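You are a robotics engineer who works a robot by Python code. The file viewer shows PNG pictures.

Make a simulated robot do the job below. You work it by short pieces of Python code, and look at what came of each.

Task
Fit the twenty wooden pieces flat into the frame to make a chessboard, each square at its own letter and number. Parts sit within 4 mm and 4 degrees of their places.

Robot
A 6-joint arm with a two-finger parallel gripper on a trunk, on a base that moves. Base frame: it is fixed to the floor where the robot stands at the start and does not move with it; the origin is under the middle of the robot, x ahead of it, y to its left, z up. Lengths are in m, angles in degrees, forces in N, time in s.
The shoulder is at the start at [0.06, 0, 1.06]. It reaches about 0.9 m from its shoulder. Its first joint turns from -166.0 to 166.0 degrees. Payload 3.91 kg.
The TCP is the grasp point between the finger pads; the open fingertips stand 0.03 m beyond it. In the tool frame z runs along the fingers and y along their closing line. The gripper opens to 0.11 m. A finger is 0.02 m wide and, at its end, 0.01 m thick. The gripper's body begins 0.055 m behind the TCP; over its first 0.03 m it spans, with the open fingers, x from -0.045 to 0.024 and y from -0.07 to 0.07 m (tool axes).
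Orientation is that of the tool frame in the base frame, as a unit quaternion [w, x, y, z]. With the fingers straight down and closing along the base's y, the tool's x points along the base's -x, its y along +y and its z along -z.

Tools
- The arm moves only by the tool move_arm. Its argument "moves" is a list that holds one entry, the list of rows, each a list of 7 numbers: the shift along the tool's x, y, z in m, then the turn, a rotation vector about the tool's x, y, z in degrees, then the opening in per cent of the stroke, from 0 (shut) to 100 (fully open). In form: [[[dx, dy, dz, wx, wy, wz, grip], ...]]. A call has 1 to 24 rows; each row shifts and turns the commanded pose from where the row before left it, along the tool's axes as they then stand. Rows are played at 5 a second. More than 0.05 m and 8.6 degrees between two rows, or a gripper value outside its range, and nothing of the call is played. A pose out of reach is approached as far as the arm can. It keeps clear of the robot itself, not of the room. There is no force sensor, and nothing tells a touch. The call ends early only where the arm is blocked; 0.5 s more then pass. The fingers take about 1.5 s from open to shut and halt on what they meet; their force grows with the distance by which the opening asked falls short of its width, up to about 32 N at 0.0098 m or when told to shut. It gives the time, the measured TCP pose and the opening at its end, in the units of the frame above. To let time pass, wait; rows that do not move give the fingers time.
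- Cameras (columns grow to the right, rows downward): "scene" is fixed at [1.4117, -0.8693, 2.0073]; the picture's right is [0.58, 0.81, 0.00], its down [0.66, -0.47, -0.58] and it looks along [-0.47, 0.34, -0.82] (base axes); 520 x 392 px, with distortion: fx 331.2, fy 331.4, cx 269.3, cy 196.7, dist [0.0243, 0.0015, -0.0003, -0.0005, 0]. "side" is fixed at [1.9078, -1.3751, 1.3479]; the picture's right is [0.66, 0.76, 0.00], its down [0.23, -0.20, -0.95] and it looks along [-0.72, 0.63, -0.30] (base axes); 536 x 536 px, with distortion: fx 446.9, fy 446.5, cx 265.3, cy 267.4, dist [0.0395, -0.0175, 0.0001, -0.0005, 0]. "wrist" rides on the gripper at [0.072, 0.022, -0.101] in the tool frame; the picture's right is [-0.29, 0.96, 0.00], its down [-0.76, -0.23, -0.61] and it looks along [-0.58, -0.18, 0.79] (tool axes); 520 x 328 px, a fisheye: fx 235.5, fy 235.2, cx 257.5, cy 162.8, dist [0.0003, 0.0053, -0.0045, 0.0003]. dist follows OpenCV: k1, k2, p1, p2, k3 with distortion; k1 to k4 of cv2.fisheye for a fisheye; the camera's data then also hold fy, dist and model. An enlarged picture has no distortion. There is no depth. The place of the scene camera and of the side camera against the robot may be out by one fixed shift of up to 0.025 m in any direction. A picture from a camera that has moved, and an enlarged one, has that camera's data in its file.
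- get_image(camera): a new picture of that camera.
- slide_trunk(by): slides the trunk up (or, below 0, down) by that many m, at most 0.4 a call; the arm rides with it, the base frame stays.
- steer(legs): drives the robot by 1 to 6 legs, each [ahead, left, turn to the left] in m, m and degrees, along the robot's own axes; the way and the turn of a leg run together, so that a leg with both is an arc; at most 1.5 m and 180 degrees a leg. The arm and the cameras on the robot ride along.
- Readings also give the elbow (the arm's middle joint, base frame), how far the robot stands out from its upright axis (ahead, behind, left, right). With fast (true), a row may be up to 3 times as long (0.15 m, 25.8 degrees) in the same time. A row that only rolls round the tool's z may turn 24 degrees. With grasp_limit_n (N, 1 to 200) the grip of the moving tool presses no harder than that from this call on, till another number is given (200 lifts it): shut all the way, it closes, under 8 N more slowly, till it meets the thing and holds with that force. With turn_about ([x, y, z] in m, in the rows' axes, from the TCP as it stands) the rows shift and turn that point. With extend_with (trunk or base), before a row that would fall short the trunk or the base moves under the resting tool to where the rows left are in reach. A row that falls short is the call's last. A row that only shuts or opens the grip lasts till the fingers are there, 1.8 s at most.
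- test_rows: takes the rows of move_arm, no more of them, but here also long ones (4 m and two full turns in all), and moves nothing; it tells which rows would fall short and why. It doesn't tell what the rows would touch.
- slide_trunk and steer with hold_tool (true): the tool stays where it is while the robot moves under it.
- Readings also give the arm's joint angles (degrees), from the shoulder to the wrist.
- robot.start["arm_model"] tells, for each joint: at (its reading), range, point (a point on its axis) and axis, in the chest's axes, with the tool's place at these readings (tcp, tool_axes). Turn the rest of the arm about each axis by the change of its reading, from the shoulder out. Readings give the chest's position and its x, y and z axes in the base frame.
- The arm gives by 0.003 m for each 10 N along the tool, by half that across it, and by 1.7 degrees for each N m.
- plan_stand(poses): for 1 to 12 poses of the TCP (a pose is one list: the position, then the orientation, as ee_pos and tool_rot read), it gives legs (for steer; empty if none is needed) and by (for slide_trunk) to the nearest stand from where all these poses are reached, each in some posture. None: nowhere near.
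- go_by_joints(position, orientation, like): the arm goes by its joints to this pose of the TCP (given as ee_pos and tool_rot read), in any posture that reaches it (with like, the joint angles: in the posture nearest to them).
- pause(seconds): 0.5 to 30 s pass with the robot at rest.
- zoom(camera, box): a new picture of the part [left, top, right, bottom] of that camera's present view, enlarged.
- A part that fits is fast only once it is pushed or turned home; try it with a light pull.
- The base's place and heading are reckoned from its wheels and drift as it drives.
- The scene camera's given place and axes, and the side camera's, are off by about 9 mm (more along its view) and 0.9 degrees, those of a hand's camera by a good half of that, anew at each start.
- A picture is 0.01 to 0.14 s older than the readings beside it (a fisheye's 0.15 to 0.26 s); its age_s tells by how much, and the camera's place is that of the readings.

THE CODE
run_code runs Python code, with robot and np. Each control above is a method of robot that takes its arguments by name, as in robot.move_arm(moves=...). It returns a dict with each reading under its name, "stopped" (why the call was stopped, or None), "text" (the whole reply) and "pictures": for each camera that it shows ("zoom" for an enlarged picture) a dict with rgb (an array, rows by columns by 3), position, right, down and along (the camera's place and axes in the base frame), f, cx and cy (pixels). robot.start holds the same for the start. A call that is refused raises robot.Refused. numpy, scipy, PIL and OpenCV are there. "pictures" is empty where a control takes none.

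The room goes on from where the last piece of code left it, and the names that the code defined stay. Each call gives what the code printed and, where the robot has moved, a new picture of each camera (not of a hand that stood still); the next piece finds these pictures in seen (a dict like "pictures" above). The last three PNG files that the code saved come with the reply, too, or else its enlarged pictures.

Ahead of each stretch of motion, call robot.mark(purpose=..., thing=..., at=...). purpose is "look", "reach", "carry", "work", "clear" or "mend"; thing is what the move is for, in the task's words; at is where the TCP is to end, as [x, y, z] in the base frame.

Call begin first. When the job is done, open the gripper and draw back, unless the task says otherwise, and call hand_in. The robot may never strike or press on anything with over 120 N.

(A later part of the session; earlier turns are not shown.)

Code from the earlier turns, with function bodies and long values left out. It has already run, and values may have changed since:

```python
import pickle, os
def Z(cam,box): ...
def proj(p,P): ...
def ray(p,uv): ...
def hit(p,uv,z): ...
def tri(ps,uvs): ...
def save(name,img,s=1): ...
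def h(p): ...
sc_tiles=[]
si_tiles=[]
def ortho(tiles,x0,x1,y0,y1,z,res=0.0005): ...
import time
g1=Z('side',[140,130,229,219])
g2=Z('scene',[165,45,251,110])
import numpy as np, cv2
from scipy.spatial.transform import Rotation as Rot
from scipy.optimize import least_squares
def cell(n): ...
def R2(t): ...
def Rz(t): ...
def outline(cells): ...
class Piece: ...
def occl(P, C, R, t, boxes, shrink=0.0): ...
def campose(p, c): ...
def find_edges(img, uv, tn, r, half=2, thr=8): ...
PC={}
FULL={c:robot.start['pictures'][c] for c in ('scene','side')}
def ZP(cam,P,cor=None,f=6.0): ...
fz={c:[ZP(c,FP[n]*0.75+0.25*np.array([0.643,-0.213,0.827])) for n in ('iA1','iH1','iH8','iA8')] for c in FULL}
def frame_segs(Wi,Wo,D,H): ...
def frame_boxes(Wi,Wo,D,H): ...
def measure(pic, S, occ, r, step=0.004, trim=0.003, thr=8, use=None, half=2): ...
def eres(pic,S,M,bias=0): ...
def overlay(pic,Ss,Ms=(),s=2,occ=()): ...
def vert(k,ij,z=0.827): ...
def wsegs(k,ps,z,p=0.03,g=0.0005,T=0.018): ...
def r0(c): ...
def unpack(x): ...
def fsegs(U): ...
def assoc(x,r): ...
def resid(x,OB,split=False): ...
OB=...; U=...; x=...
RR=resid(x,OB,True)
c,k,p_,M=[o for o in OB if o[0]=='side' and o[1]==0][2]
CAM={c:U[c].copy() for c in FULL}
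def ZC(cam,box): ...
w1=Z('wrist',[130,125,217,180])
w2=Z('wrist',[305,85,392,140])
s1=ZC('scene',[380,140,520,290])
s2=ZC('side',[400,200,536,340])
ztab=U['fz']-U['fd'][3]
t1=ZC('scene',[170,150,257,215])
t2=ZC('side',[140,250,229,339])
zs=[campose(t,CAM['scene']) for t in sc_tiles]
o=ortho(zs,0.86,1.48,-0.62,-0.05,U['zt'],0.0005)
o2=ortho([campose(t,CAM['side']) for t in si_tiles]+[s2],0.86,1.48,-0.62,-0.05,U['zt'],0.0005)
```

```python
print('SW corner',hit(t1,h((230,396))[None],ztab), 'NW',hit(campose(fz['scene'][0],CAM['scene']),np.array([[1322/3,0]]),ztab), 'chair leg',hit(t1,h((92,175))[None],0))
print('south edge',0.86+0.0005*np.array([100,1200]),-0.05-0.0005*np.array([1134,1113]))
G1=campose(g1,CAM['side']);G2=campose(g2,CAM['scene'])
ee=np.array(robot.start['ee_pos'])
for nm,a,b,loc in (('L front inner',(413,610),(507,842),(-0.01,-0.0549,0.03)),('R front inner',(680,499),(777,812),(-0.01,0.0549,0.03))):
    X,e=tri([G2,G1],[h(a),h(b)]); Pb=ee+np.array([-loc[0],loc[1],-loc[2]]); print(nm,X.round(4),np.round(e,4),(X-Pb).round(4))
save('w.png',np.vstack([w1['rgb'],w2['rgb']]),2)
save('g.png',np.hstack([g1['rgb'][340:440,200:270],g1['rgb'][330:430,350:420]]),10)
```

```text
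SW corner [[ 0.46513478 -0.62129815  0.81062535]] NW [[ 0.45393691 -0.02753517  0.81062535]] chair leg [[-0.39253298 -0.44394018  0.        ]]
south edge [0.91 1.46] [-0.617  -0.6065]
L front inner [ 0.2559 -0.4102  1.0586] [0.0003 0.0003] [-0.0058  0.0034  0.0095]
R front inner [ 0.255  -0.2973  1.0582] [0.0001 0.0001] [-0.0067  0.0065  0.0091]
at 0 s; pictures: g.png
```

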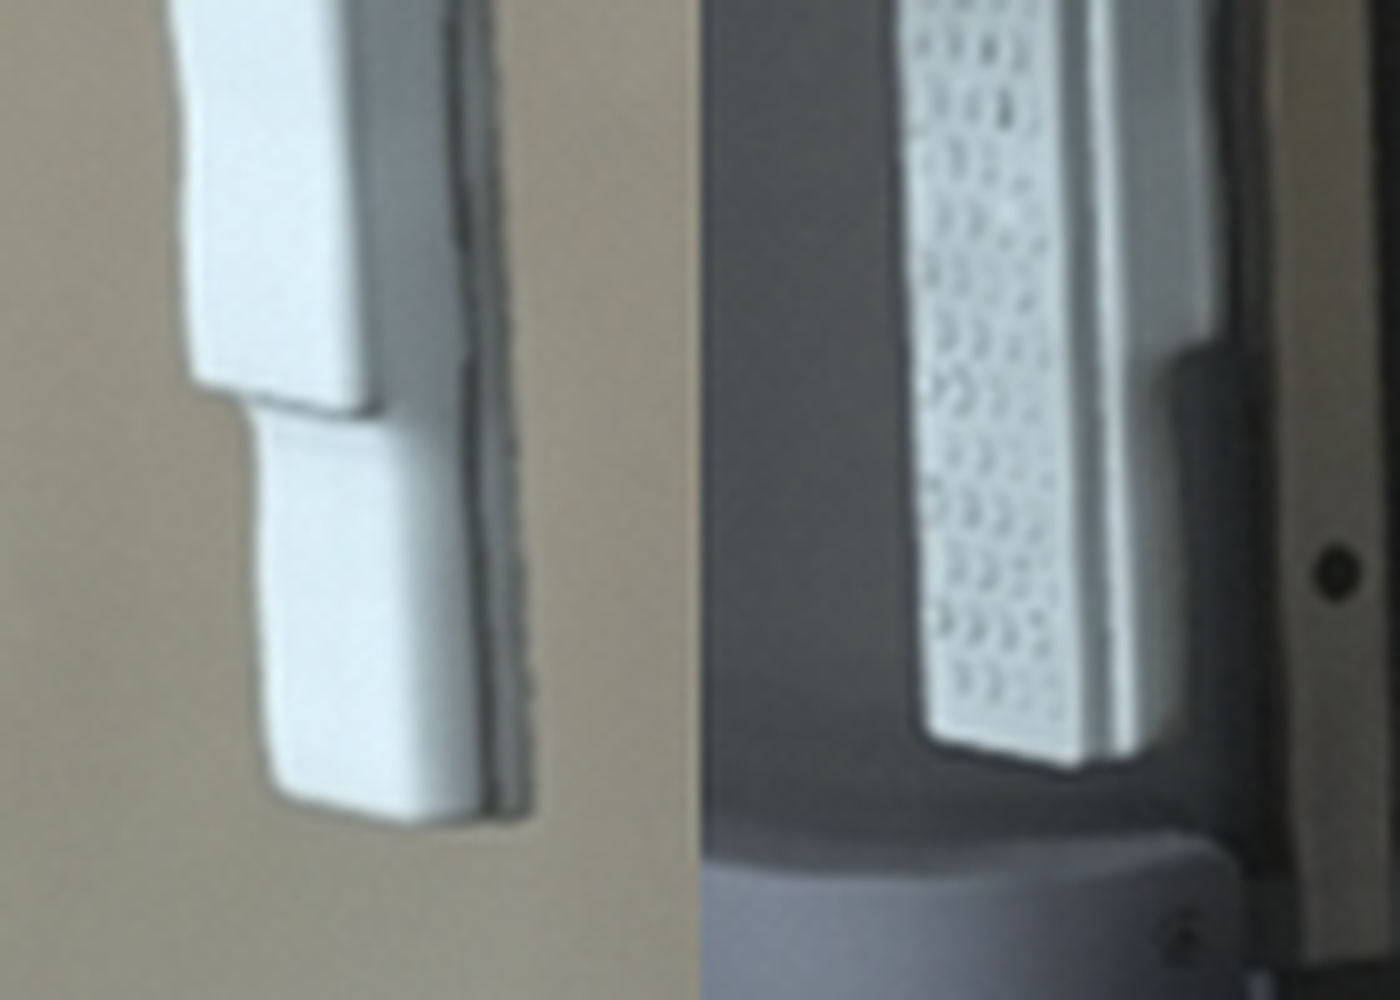

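View /workdir/runs/start0/w.png

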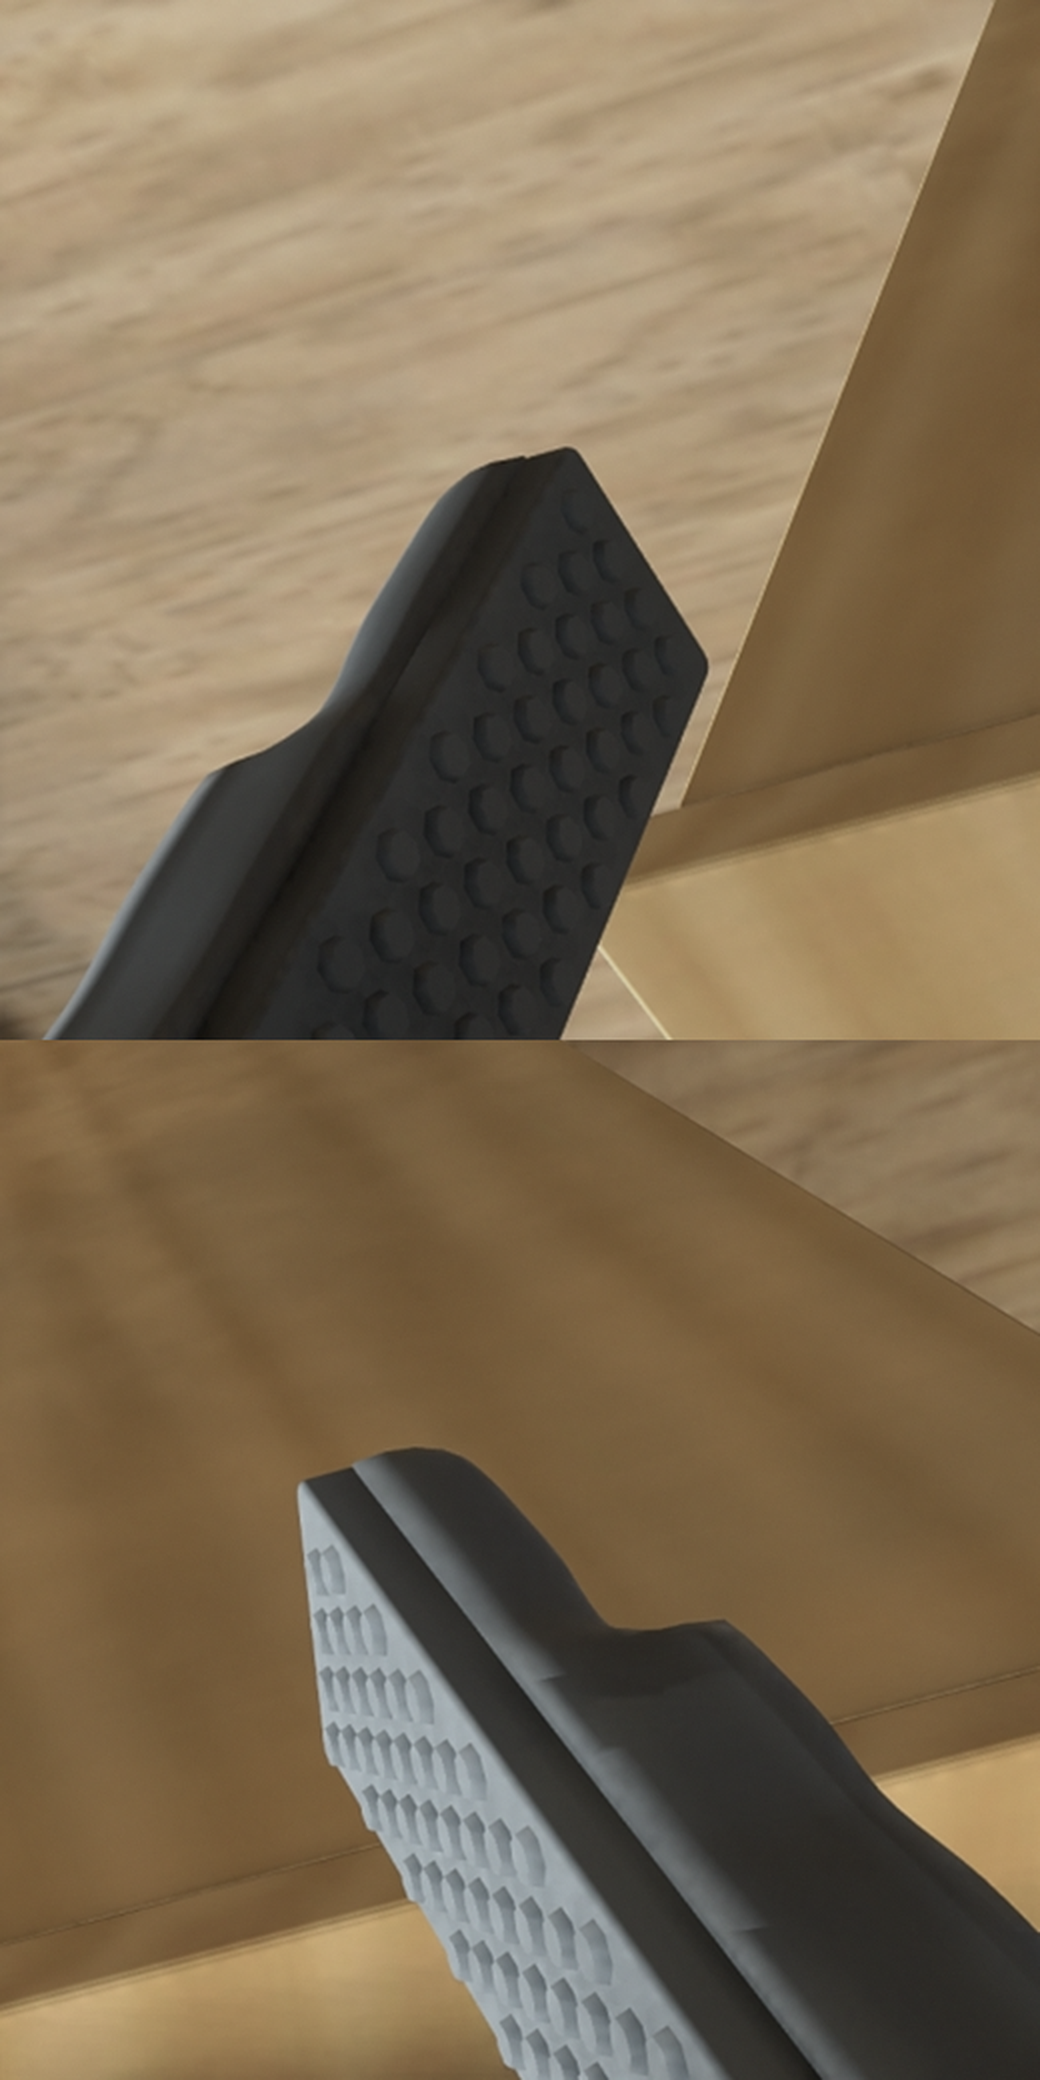

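```python
pose={k:U['pose'][k].copy() for k in PC}; ZT=U['zt']; FPOS=U['fp'].copy(); FZ=U['fz']; FD=U['fd'].copy()
def target(k): return np.r_[FPOS[:2]+R2(FPOS[2])@((PC[k].c-4)*0.03),FPOS[2]]
def grasps(k):
    pc=PC[k]; S=set(pc.cells); out=[]
    for ax in (0,1):
        lanes={}
        for c in S: lanes.setdefault(c[1-ax],[]).append(c[ax])
        L={l:(min(v),max(v)+1) for l,v in lanes.items()}
        cand=[(l+0.5,L[l],[l],0.0035) for l in L]
        for l in L:
            if L.get(l+1)==L[l]: cand.append((l+1.0,L[l],[l,l+1],0.0))
        for m,(a,b),ls,sl in cand:
            ctr=np.zeros(2); ctr[ax]=(a+b)/2; ctr[1-ax]=m; loc=(ctr-pc.c)*0.03
            sh=np.clip(-loc[1-ax],-sl,sl)
            # do not slide toward an inner corner of the piece
            nb=int(np.floor(m))+(1 if sh>0 else -1)
            if sl>0 and nb in L and (L[nb][0]<a or L[nb][1]>b): sh=0
            loc[1-ax]+=sh
            fc=[tuple((e,l) if ax==0 else (l,e)) for e in (a-1,b) for l in ls]
            out.append(dict(ax=ax,loc=loc,w=(b-a)*0.03-0.0012,fc=fc,name=('u' if ax==0 else 'v')+'/'.join(str(l+1) if ax==0 else chr(65+l) for l in ls)))
    return out
def pdist(A,B):
    # least distance between two polygons (negative if overlapping)
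    def samp(P): return np.concatenate([P[i]+(np.roll(P,-1,0)[i]-P[i])*np.linspace(0,1,30)[:,None] for i in range(len(P))])
    c=(B*1000).astype(np.float32); return min(-cv2.pointPolygonTest(c,(float(p[0]*1000),float(p[1]*1000)),True) for p in samp(A))/1000
def wpoly(k,ps): return PC[k].poly(0.03,0.0006)@R2(ps[2]).T+ps[:2]
tray=np.array([[0.905,-0.5725],[1.4485,-0.569],[1.4445,-0.087],[0.901,-0.0905]])
def fingers(g,ps,m=0.004):
    out=[]
    for s in (-1,1):
        P=np.array([[g['w']/2,-.01],[g['w']/2+m+.01,-.01],[g['w']/2+m+.01,.01],[g['w']/2,.01]])*[s,1]
        if g['ax']==1: P=P[:,::-1]
        out.append((P+g['loc'])@R2(ps[2]).T+ps[:2])
    return out
SH={'S1':np.array([0.93,-0.88]),'S2':np.array([0.74,-0.882]),'N':np.array([0.96,0.245])}
GR={k:grasps(k) for k in PC}
for k in PC:
    for g in GR[k]:
        F=fingers(g,pose[k]); ds={j:min(pdist(f,wpoly(j,pose[j])) for f in F) for j in PC if j!=k and np.linalg.norm(pose[j][:2]-pose[k][:2])<0.16}
        g['block']={j:round(d*1000,1) for j,d in ds.items() if d<0.004}
        g['rim']=min(cv2.pointPolygonTest((tray*1000).astype(np.float32),(float(p[0]*1000),float(p[1]*1000)),True) for f in F for p in f)
        a=pose[k][:2]+R2(pose[k][2])@g['loc']; t=target(k); b=t[:2]+R2(t[2])@g['loc']
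        g['r']={s:(round(float(np.linalg.norm(a-v)),3),round(float(np.linalg.norm(b-v)),3)) for s,v in SH.items()}
        print(k,g['name'],round(g['w']*1000),'com',round(abs(g['loc'][1-g['ax']])*1000),round(abs(g['loc'][g['ax']])*1000),g['block'],'rim',round(min(g['rim'],20)),{s:v for s,v in g['r'].items() if min(v)<0.69 and (s=='N' or k>10)})
```

```text
1 u5 59 com 12 0 {} rim 2 {'N': (0.385, 0.584)}
1 u6 59 com 12 0 {} rim -5 {'N': (0.382, 0.566)}
1 u5/6 59 com 0 0 {} rim -2 {'N': (0.383, 0.575)}
1 vB 59 com 12 0 {} rim 20 {'N': (0.395, 0.568)}
1 vA 59 com 12 0 {} rim 9 {'N': (0.372, 0.582)}
1 vA/B 59 com 0 0 {} rim 20 {'N': (0.383, 0.575)}
2 u7 29 com 22 0 {} rim 20 {'N': (0.456, 0.453)}
2 u8 89 com 4 0 {} rim 20 {'N': (0.476, 0.429)}
2 vG 59 com 0 8 {} rim 20 {'N': (0.467, 0.439)}
2 vH 29 com 30 8 {} rim 20 {'N': (0.459, 0.414)}
2 vF 29 com 30 8 {} rim 20 {'N': (0.498, 0.439)}
3 u2 29 com 20 10 {} rim 20 {'N': (0.478, 0.627)}
3 u3 59 com 6 5 {} rim 11 {'N': (0.483, 0.61)}
3 vD 59 com 7 5 {} rim 20 {'N': (0.485, 0.615)}
3 vC 29 com 20 10 {} rim 20 {'N': (0.475, 0.614)}
4 u8 59 com 6 5 {} rim 3 {'N': (0.544, 0.465)}
4 u7 29 com 20 10 {} rim -7 {'N': (0.514, 0.495)}
4 vD 59 com 7 5 {} rim 5 {'N': (0.529, 0.481)}
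4 vE 29 com 20 10 {} rim 20 {'N': (0.553, 0.454)}
5 u4 89 com 4 0 {} rim 20 {'N': (0.603, 0.585)}
5 u5 29 com 22 0 {} rim 20 {'N': (0.628, 0.562)}
5 vC 59 com 0 8 {} rim 20 {'N': (0.614, 0.575)}
5 vD 29 com 30 8 {} rim 20 {'N': (0.612, 0.573)}
5 vB 29 com 30 8 {} rim 20 {'N': (0.59, 0.603)}
6 u1 89 com 0 0 {} rim 8 {'N': (0.686, 0.654)}
6 vE 29 com 26 0 {} rim -9 {'N': (0.668, 0.644)}
6 vC 29 com 26 0 {} rim -6 {'N': (0.705, 0.665)}
6 vD 29 com 0 0 {} rim -7 {'N': (0.686, 0.654)}
6 vC/D 29 com 15 0 {} rim -6 {'N': (0.697, 0.66)}
6 vD/E 29 com 15 0 {} rim -8 {'N': (0.676, 0.648)}
7 u2 29 com 20 10 {} rim 20 {'N': (0.477, 0.67)}
7 u1 59 com 6 5 {} rim 20 {'N': (0.481, 0.685)}
7 vA 59 com 6 5 {} rim 20 {'N': (0.483, 0.681)}
7 vB 29 com 20 10 {} rim 20 {'N': (0.471, 0.681)}
8 u7 59 com 15 15 {} rim 17 {'N': (0.588, 0.521)}
8 u6 59 com 15 15 {} rim 20 {'N': (0.577, 0.529)}
8 vB 29 com 30 15 {} rim 10 {'N': (0.601, 0.53)}
8 vC 59 com 0 0 {} rim 20 {'N': (0.582, 0.524)}
8 vD 29 com 30 15 {} rim 20 {'N': (0.564, 0.521)}
9 u8 89 com 4 8 {} rim 20 {'N': (0.587, 0.51)}
9 u7 29 com 22 22 {} rim 20 {'N': (0.602, 0.549)}
9 vA 59 com 19 8 {} rim 20 {'N': (0.605, 0.536)}
9 vB 29 com 8 8 {} rim 20 {'N': (0.588, 0.507)}
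9 vC 29 com 34 8 {} rim 20 {'N': (0.565, 0.49)}
9 vB/C 29 com 22 8 {} rim 20 {'N': (0.575, 0.497)}
10 u5 59 com 19 8 {} rim 20 {'N': (0.641, 0.543)}
10 u3 29 com 34 8 {} rim 20 {'N': (0.586, 0.584)}
10 u4 29 com 8 8 {} rim 20 {'N': (0.61, 0.56)}
10 u3/4 29 com 22 8 {} rim 20 {'N': (0.596, 0.573)}
10 vE 89 com 4 8 {} rim 20 {'N': (0.612, 0.561)}
10 vD 29 com 22 22 {} rim 20 {'N': (0.649, 0.547)}
11 u5 29 com 20 10 {} rim 20 {'S1': (0.593, 0.713), 'S2': (0.731, 0.678), 'N': (0.758, 0.52)}
11 u6 59 com 6 5 {} rim 20 {'S1': (0.597, 0.731), 'N': (0.729, 0.49)}
11 vF 59 com 6 5 {} rim 20 {'S1': (0.59, 0.725), 'N': (0.745, 0.505)}
11 vG 29 com 20 10 {} rim 20 {'S1': (0.609, 0.729), 'N': (0.716, 0.481)}
12 u2 29 com 20 10 {} rim 20 {'S1': (0.677, 0.619), 'S2': (0.816, 0.585), 'N': (0.741, 0.594)}
12 u1 59 com 6 5 {} rim 20 {'S1': (0.705, 0.589), 'S2': (0.845, 0.556), 'N': (0.746, 0.615)}
12 vG 59 com 6 5 {} rim 13 {'S1': (0.689, 0.604), 'S2': (0.829, 0.569), 'N': (0.748, 0.607)}
12 vH 29 com 20 10 {} rim 11 {'S1': (0.719, 0.579), 'S2': (0.858, 0.551), 'N': (0.738, 0.615)}
13 u4 59 com 7 5 {} rim 10 {'S1': (0.665, 0.671), 'S2': (0.818, 0.646), 'N': (0.826, 0.529)}
13 u5 29 com 20 10 {} rim 20 {'S1': (0.636, 0.701), 'S2': (0.788, 0.674), 'N': (0.824, 0.509)}
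13 vG 59 com 6 5 {} rim -11 {'S1': (0.649, 0.686), 'S2': (0.802, 0.658), 'N': (0.83, 0.522)}
13 vH 29 com 20 10 {} rim -11 {'S1': (0.678, 0.662), 'S2': (0.829, 0.641), 'N': (0.816, 0.528)}
14 u1 29 com 20 10 {} rim 20 {'S1': (0.565, 0.607), 'S2': (0.72, 0.56), 'N': (0.849, 0.632)}
14 u2 59 com 7 5 {} rim 20 {'S1': (0.559, 0.637), 'S2': (0.708, 0.59), 'N': (0.822, 0.612)}
14 vF 59 com 6 5 {} rim 20 {'S1': (0.566, 0.622), 'S2': (0.718, 0.576), 'N': (0.834, 0.619)}
14 vE 29 com 20 10 {} rim 20 {'S1': (0.546, 0.648), 'S2': (0.694, 0.596), 'N': (0.818, 0.614)}
15 u4 29 com 20 10 {} rim 20 {'S1': (0.487, 0.686), 'S2': (0.628, 0.649), 'N': (0.805, 0.548)}
15 u3 59 com 7 5 {} rim 7 {'S1': (0.461, 0.656), 'S2': (0.599, 0.62), 'N': (0.806, 0.567)}
15 vF 59 com 6 5 {} rim 20 {'S1': (0.477, 0.671), 'S2': (0.615, 0.633), 'N': (0.801, 0.56)}
15 vG 29 com 20 10 {} rim 20 {'S1': (0.446, 0.646), 'S2': (0.586, 0.614), 'N': (0.818, 0.565)}
16 u2 59 com 6 5 {} rim 20 {'S1': (0.449, 0.693), 'S2': (0.556, 0.622), 'N': (0.732, 0.644)}
16 u3 29 com 20 10 {} rim 20 {'S1': (0.449, 0.723), 'S2': (0.546, 0.653), 'N': (0.715, 0.629)}
16 vB 59 com 6 5 {} rim 20 {'S1': (0.445, 0.709), 'S2': (0.547, 0.637), 'N': (0.727, 0.64)}
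16 vC 29 com 20 10 {} rim 20 {'S1': (0.461, 0.681), 'S2': (0.571, 0.614), 'N': (0.728, 0.64)}
17 u6 29 com 20 10 {} rim 20 {'S1': (0.427, 0.753), 'S2': (0.496, 0.713), 'N': (0.705, 0.506)}
17 u7 59 com 6 5 {} rim 20 {'S1': (0.457, 0.771), 'S2': (0.524, 0.737), 'N': (0.675, 0.476)}
17 vE 59 com 6 5 {} rim 20 {'S1': (0.441, 0.765), 'S2': (0.508, 0.727), 'N': (0.69, 0.491)}
17 vF 29 com 20 10 {} rim 20 {'S1': (0.468, 0.768), 'S2': (0.538, 0.737), 'N': (0.667, 0.466)}
18 u2 29 com 12 0 {} rim 5 {'S1': (0.379, 0.61), 'S2': (0.43, 0.584), 'N': (0.746, 0.582)}
18 u3 29 com 12 0 {} rim 2 {'S1': (0.402, 0.631), 'S2': (0.449, 0.607), 'N': (0.724, 0.56)}
18 u2/3 29 com 0 0 {} rim 3 {'S1': (0.391, 0.62), 'S2': (0.439, 0.596), 'N': (0.735, 0.571)}
18 vH 59 com 0 0 {19: 0.6} rim 17 {'S1': (0.391, 0.62), 'S2': (0.439, 0.596), 'N': (0.735, 0.571)}
19 u5 29 com 26 0 {} rim -9 {'S1': (0.335, 0.693), 'S2': (0.418, 0.674), 'N': (0.798, 0.496)}
19 u6 29 com 0 0 {} rim -8 {'S1': (0.332, 0.718), 'S2': (0.404, 0.7), 'N': (0.796, 0.47)}
19 u7 29 com 26 0 {18: 1.2} rim -6 {'S1': (0.331, 0.743), 'S2': (0.39, 0.727), 'N': (0.795, 0.445)}
19 u5/6 29 com 15 0 {} rim -8 {'S1': (0.333, 0.704), 'S2': (0.412, 0.686), 'N': (0.797, 0.485)}
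19 u6/7 29 com 15 0 {18: 3.3} rim -7 {'S1': (0.331, 0.732), 'S2': (0.396, 0.715), 'N': (0.795, 0.456)}
19 vH 89 com 0 0 {} rim 7 {'S1': (0.332, 0.718), 'S2': (0.404, 0.7), 'N': (0.796, 0.47)}
20 u3 29 com 12 0 {} rim 1 {'S1': (0.383, 0.744), 'S2': (0.501, 0.667), 'N': (0.798, 0.642)}
20 u4 29 com 12 0 {} rim -7 {'S1': (0.366, 0.762), 'S2': (0.479, 0.688), 'N': (0.803, 0.623)}
20 u3/4 29 com 0 0 {} rim -3 {'S1': (0.374, 0.753), 'S2': (0.49, 0.678), 'N': (0.801, 0.633)}
20 vA 59 com 0 0 {} rim 1 {'S1': (0.374, 0.753), 'S2': (0.49, 0.678), 'N': (0.801, 0.633)}
at 0 s; pictures: none, as the robot has not moved
```

```python
from functools import lru_cache
owner={c:k for k in PC for c in PC[k].cells}
def gcost(k,g,placed,sp,sq):
    if g['r'][sp][0]>0.688 or g['r'][sq][1]>0.688: return None
    if any(j not in placed for j in g['block']): return None
    if g['rim']<0.5: return None
    drop=any(owner.get(c) in placed for c in g['fc']); com=abs(g['loc'][1-g['ax']])*1000
    c=(1+com*0.06 if drop else com*0.012)+(0.2 if g['rim']<4 else 0)
    if drop:
        # a let-go piece is best guided on all sides
        nb=[(i+a,j+b) for i,j in PC[k].cells for a,b in((1,0),(-1,0),(0,1),(0,-1)) if (i+a,j+b) not in PC[k].cells]
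        c+=0.3*np.mean([n in owner and owner[n] not in placed for n in nb])
    return c,drop
def solve(stands,carry=True):
    allp=frozenset(PC)
    @lru_cache(None)
    def f(placed,si):
        if placed==allp: return 0,()
        best=(1e9,())
        if si+1<len(stands):
            r=f(placed,si+1)
            if r[0]+0.05<best[0]: best=(r[0]+0.05,r[1])
        for k in allp-placed:
            for sj in (si,si+1):
                if sj>=len(stands) or k not in can[(stands[si],stands[sj])]: continue
                o=[(gcost(k,g,placed,stands[si],stands[sj]),i) for i,g in enumerate(GR[k])]; o=[v for v in o if v[0]]
                if not o: continue
                (c,dr),i=min(o); r=f(placed|{k},sj)
                if c+r[0]<best[0]: best=(c+r[0],((k,i,GR[k][i]['name'],stands[si],stands[sj],dr),)+r[1])
        return best
    return f(frozenset(),0)
can={('S1','S1'):{12,13,14,15,18,16},('S1','S2'):{11},('S2','S2'):{15,16,18,20},('S2','N'):{19},('N','N'):{1,2,3,4,5,6,7,8,9,10,17}}
# prune: all near-side pieces are done before the far side
south=frozenset({11,12,13,14,15,16,18,20})
_g=gcost
def gcost(k,g,placed,sp,sq):
    if sq=='N' and not south<=placed: return None
    if sp=='N' and 19 not in placed: return None
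    return _g(k,g,placed,sp,sq)
t0=time.time(); c,PLAN=solve(('S1','S2','N')); print(c,time.time()-t0)
for p_ in PLAN: print(p_,PC[p_[0]].names)
```

```text
7.910500000000001 1.3381311893463135
(12, 0, 'u2', 'S1', 'S1', False) ['H1', 'G1', 'G2']
(13, 0, 'u4', 'S1', 'S1', False) ['H4', 'G4', 'G5']
(18, 1, 'u3', 'S1', 'S1', False) ['H3', 'H2']
(15, 2, 'vF', 'S1', 'S1', False) ['F3', 'F4', 'G3']
(14, 3, 'vE', 'S1', 'S1', False) ['E2', 'F2', 'F1']
(11, 0, 'u5', 'S1', 'S2', True) ['G6', 'F6', 'F5']
(16, 0, 'u2', 'S2', 'S2', False) ['B3', 'B2', 'C2']
(20, 3, 'vA', 'S2', 'S2', False) ['A4', 'A3']
(19, 5, 'vH', 'S2', 'N', True) ['H7', 'H6', 'H5']
(3, 2, 'vD', 'N', 'N', False) ['C3', 'D3', 'D2']
(7, 1, 'u1', 'N', 'N', False) ['A2', 'A1', 'B1']
(10, 5, 'vD', 'N', 'N', False) ['E3', 'E4', 'E5', 'D5']
(17, 1, 'u7', 'N', 'N', False) ['E7', 'F7', 'E6']
(2, 1, 'u8', 'N', 'N', False) ['H8', 'G8', 'F8', 'G7']
(4, 2, 'vD', 'N', 'N', False) ['D7', 'D8', 'E8']
(6, 0, 'u1', 'N', 'N', True) ['E1', 'D1', 'C1']
(8, 3, 'vC', 'N', 'N', False) ['B7', 'C7', 'C6', 'D6']
(9, 2, 'vA', 'N', 'N', False) ['C8', 'B8', 'A8', 'A7']
(1, 0, 'u5', 'N', 'N', False) ['A5', 'A6', 'B5', 'B6']
(5, 2, 'vC', 'N', 'N', True) ['B4', 'C4', 'D4', 'C5']
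at 0 s; pictures: none, as the robot has not moved
```

```python
def brief(r): 
    print({k:r[k] for k in ('time','ee_pos','tool_rot','grip_width','joint angles','robot x, y, heading','chest position','stopped') if k in r})
pickle.dump(dict(U=U,PLAN=PLAN,pose=pose,CAM=CAM),open('state0.pkl','wb'))
robot.mark(purpose='reach',thing='wooden piece G1-G2-H1',at=[0.86,-0.81,1.079])
r=robot.steer(legs=[[0,-0.56,0],[0,-0.785,90]])
brief(r); print(r['text'])
```

```text
{'time': 7.2, 'ee_pos': [0.859, -0.8082, 1.0794], 'tool_rot': [0.0, 0.717, -0.697, 0.0], 'grip_width': 0.1098, 'joint angles': [61.9, 19.8, 0.0, 87.5, 0.0, 72.7, -61.9], 'robot x, y, heading': [0.5052, -1.0696, 91.6], 'chest position': [0.5081, -1.0694, 1.0597], 'stopped': None}
time: 7.2
ee_pos: [0.859, -0.8082, 1.0794]
tool_rot: [0.0, 0.717, -0.697, 0.0]
grip_width: 0.1098
joint angles: [61.9, 19.8, 0.0, 87.5, 0.0, 72.7, -61.9]
elbow: [0.5896, -0.9631, 1.4108]
trunk travel left (down, up): [-0.5, 0.09]
robot x, y, heading: [0.5052, -1.0696, 91.6]
stands out: [0.304, 0.296, 0.296, 0.429]
chest position: [0.5081, -1.0694, 1.0597]
chest axes: [[-0.0285, 0.9996, -0.0001], [-0.9996, -0.0285, 0.0002], [0.0002, 0.0001, 1.0]]
cut short: leg 2
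at 7 s; pictures: scene, wrist, side
```

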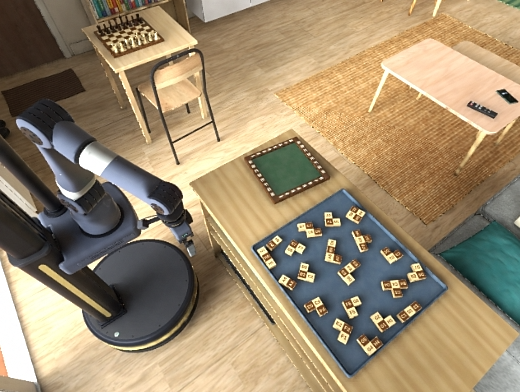

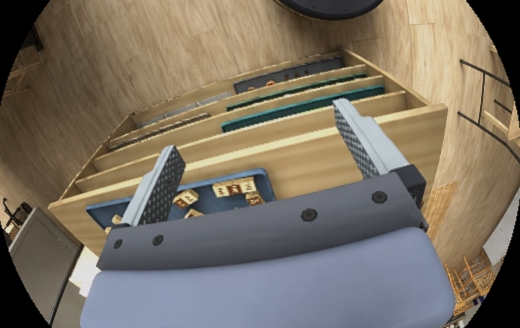

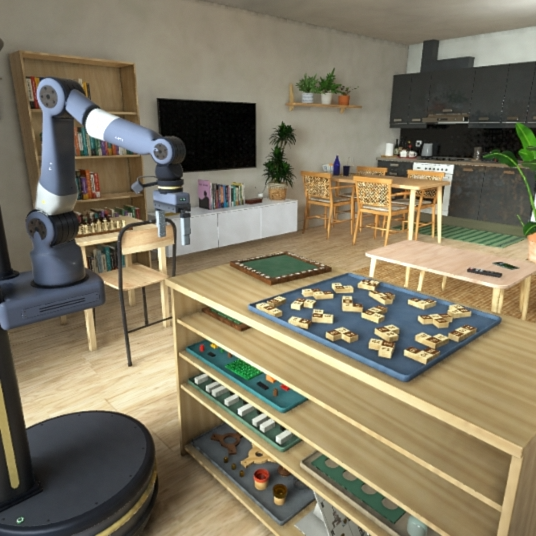

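```python
ee=np.array(r['ee_pos'])+[0,0.015,0.009]
G1=campose(ZP('side',ee,CAM['side']),CAM['side']); G2=campose(ZP('scene',ee,CAM['scene']),CAM['scene'])
wz=Z('wrist',[160,160,280,235]); wf=seen['wrist']
im=np.zeros((1072+20,1072+1040,3),np.uint8); im[:1072,:1072]=cv2.resize(G1['rgb'],None,fx=2,fy=2,interpolation=cv2.INTER_CUBIC); im[:784,1072:]=cv2.resize(G2['rgb'],None,fx=2,fy=2,interpolation=cv2.INTER_CUBIC)
time.sleep(0.05);save('a.png',im); save('b.png',wz['rgb'],2); print(wz['rgb'].shape,{k:v for k,v in wz.items() if k!='rgb'})
```

```text
(520, 520, 3) {'position': array([ 0.839 , -0.881 ,  1.1782]), 'right': array([-0.9649,  0.2628,  0.0014]), 'down': array([0.2097, 0.7662, 0.6075]), 'along': array([ 0.1585,  0.5863, -0.7944]), 'f': 938.9, 'cx': 427.0, 'cy': 107.5, 'age_s': 0.205}
at 7 s; pictures: b.png
```

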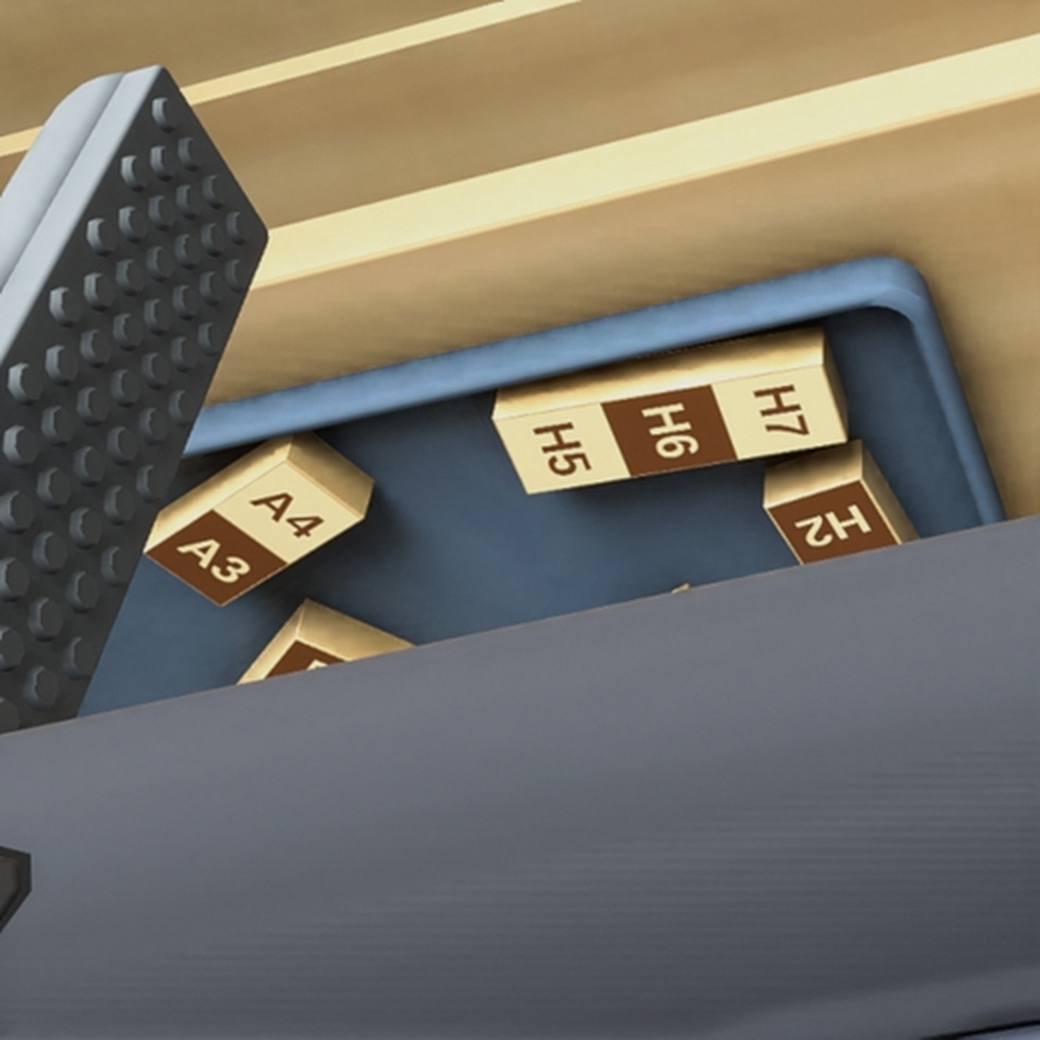

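```python
save('a.png',G1['rgb'],2); save('b.png',G2['rgb'],2)
```

```text
at 7 s; pictures: a.png, b.png
```

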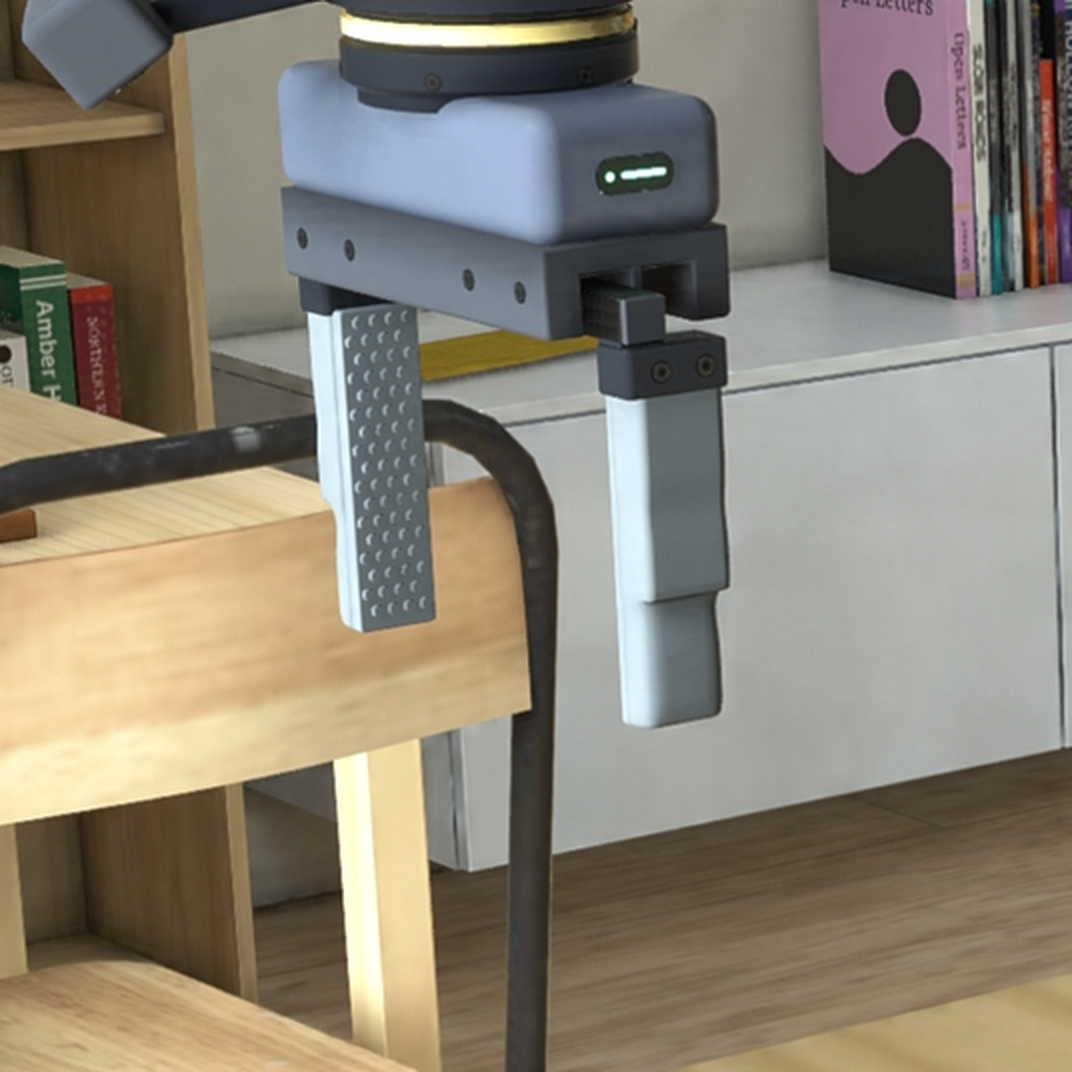

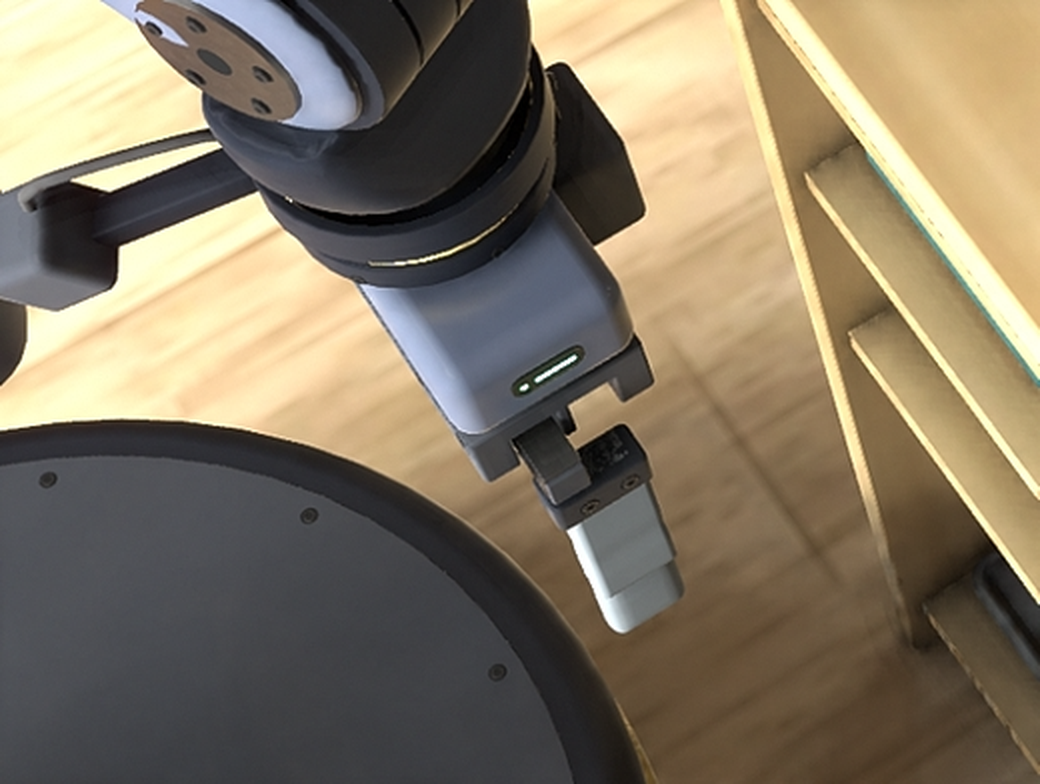

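```python
def Rtool(psi): return np.array([[-np.cos(psi),-np.sin(psi),0],[-np.sin(psi),np.cos(psi),0],[0,0,-1.]])
def qR(q): return Rot.from_quat([q[1],q[2],q[3],q[0]]).as_matrix()
sA,_=tri([G1,G2],[h((660,372)),h((590,508))]); sB,e=tri([G1,G2],[h((705,365)),h((630,483))]); print(sA,sB,e)
# nominal wrist camera axes in the tool frame
w0=robot.start['pictures']['wrist']; A0=Rtool(0).T@np.stack([w0['right'],w0['down'],w0['along']],1)
A1=qR(r['tool_rot']).T@np.stack([wf['right'],wf['down'],wf['along']],1); print(A0.round(4),A1.round(4))
u_,_,v_=np.linalg.svd(A0+A1); HE_R=u_@v_; HE_t=np.array([0.072,0.022,-0.101])
def wcam(pic,R,t,heR=None,het=None):
    heR=HE_R if heR is None else heR; het=HE_t if het is None else het
    q=dict(pic); A=R@heR; q['position']=t+R@het; q['right'],q['down'],q['along']=A[:,0],A[:,1],A[:,2]; return q
def corner(k,ij,z=None):
    V=PC[k].V; i=np.argmin(np.linalg.norm(V-ij,axis=1)); return np.r_[wpoly(k,pose[k])[i],ZT]
wp=[(corner(19,(8,4)),(528,494)),(corner(19,(7,4)),(493,419)),(corner(19,(7,7)),(824,364)),(corner(19,(8,7)),(846,441)),(corner(20,(1,2)),(222,606)),(corner(20,(0,2)),(145,553)),(corner(20,(0,4)),(289,460)),(corner(20,(1,4)),(366,516))]
def rr(v):
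    R=Rtool(v[3]); t=v[:3]; o=[]
    o+=list(proj(G1,t+R@[0.01,0.056,0.03])-h((362,632))); o+=list(proj(G1,t+R@[-0.01,0.056,0.03])-h((436,621)))
    m=R.T@((sA+sB)/2-t); o+=[m[0]*1500,(m[1]+0.074)*300]
    c=wcam(wz,R,t,Rot.from_rotvec(v[4:7]).as_matrix()@HE_R,HE_t+v[7:10])
    for X,u in wp: o+=list(proj(c,X)-h(u))
    return np.r_[o,v[4:7]/0.006,v[7:10]/0.003]
so=least_squares(rr,np.r_[ee,np.radians(92.5),np.zeros(6)]); v=so.x; print(v.round(4),np.degrees(v[3]),so.fun.round(1))
bth=v[3]; bxy=v[:2]-R2(bth)@[0.2515,-0.3583]; print('base in map',bxy,np.degrees(bth))
```

```text
[ 0.92701536 -0.7977107   1.13594762] [ 0.92671994 -0.78663666  1.13606909] [np.float64(0.00018338212329788191), np.float64(0.00018338212329761013)]
[[-0.2899 -0.7599 -0.5818]
 [ 0.9571 -0.2295 -0.1772]
 [ 0.0011 -0.6081  0.7938]] [[-0.29   -0.76   -0.5816]
 [ 0.9571 -0.2313 -0.175 ]
 [-0.0014 -0.6075  0.7944]]
[ 8.5380e-01 -7.9360e-01  1.0869e+00  1.5902e+00 -2.0000e-04  1.5000e-03
 -1.2000e-03  4.6000e-03  2.7000e-03 -3.5000e-03] 91.1125137999359 [-0.7  0.5  0.4 -0.6  0.   0.3  0.9  0.2  0.6  0.1 -0.6 -0.6  1.1  0.4
  1.2  0.2 -0.6 -0.4 -2.  -0.7 -0.4  0.7 -0.   0.3 -0.2  1.5  0.9 -1.2]
base in map [ 0.50043695 -1.05199065] 91.1125137999359
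at 7 s; pictures: none, as the robot has not moved
```

```python
d=R2(bth).T@(np.array([0.93,-0.937])-bxy); print(d)
robot.mark(purpose='reach',thing='wooden piece G1-G2-H1',at=[1.285,-0.695,1.079])
r=robot.steer(legs=[[round(d[0],4),round(d[1],4),0]])
brief(r); print(r['text'][-80:])
bxy_prev=bxy.copy(); bxy=np.array([0.93,-0.937])
ee=np.r_[bxy+R2(bth)@[0.2515,-0.3583],1.087]
G1=campose(ZP('side',ee,CAM['side']),CAM['side']); G2=campose(ZP('scene',ee,CAM['scene']),CAM['scene'])
save('a.png',G1['rgb'],2); save('b.png',G2['rgb'],2)
```

```text
[ 0.10662866 -0.43171471]
{'time': 10.0, 'ee_pos': [1.3022, -0.6895, 1.0783], 'tool_rot': [0.0, 0.716, -0.698, 0.0], 'grip_width': 0.1098, 'joint angles': [61.9, 19.8, 0.0, 87.5, 0.0, 72.7, -61.9], 'robot x, y, heading': [0.9498, -0.9503, 91.5], 'chest position': [0.9503, -0.95, 1.0599], 'stopped': None}
axes: [[-0.0268, 0.9996, 0.0], [-0.9996, -0.0268, -0.0001], [-0.0001, 0.0, 1.0]]
at 10 s; pictures: scene, wrist, side, a.png, b.png
```

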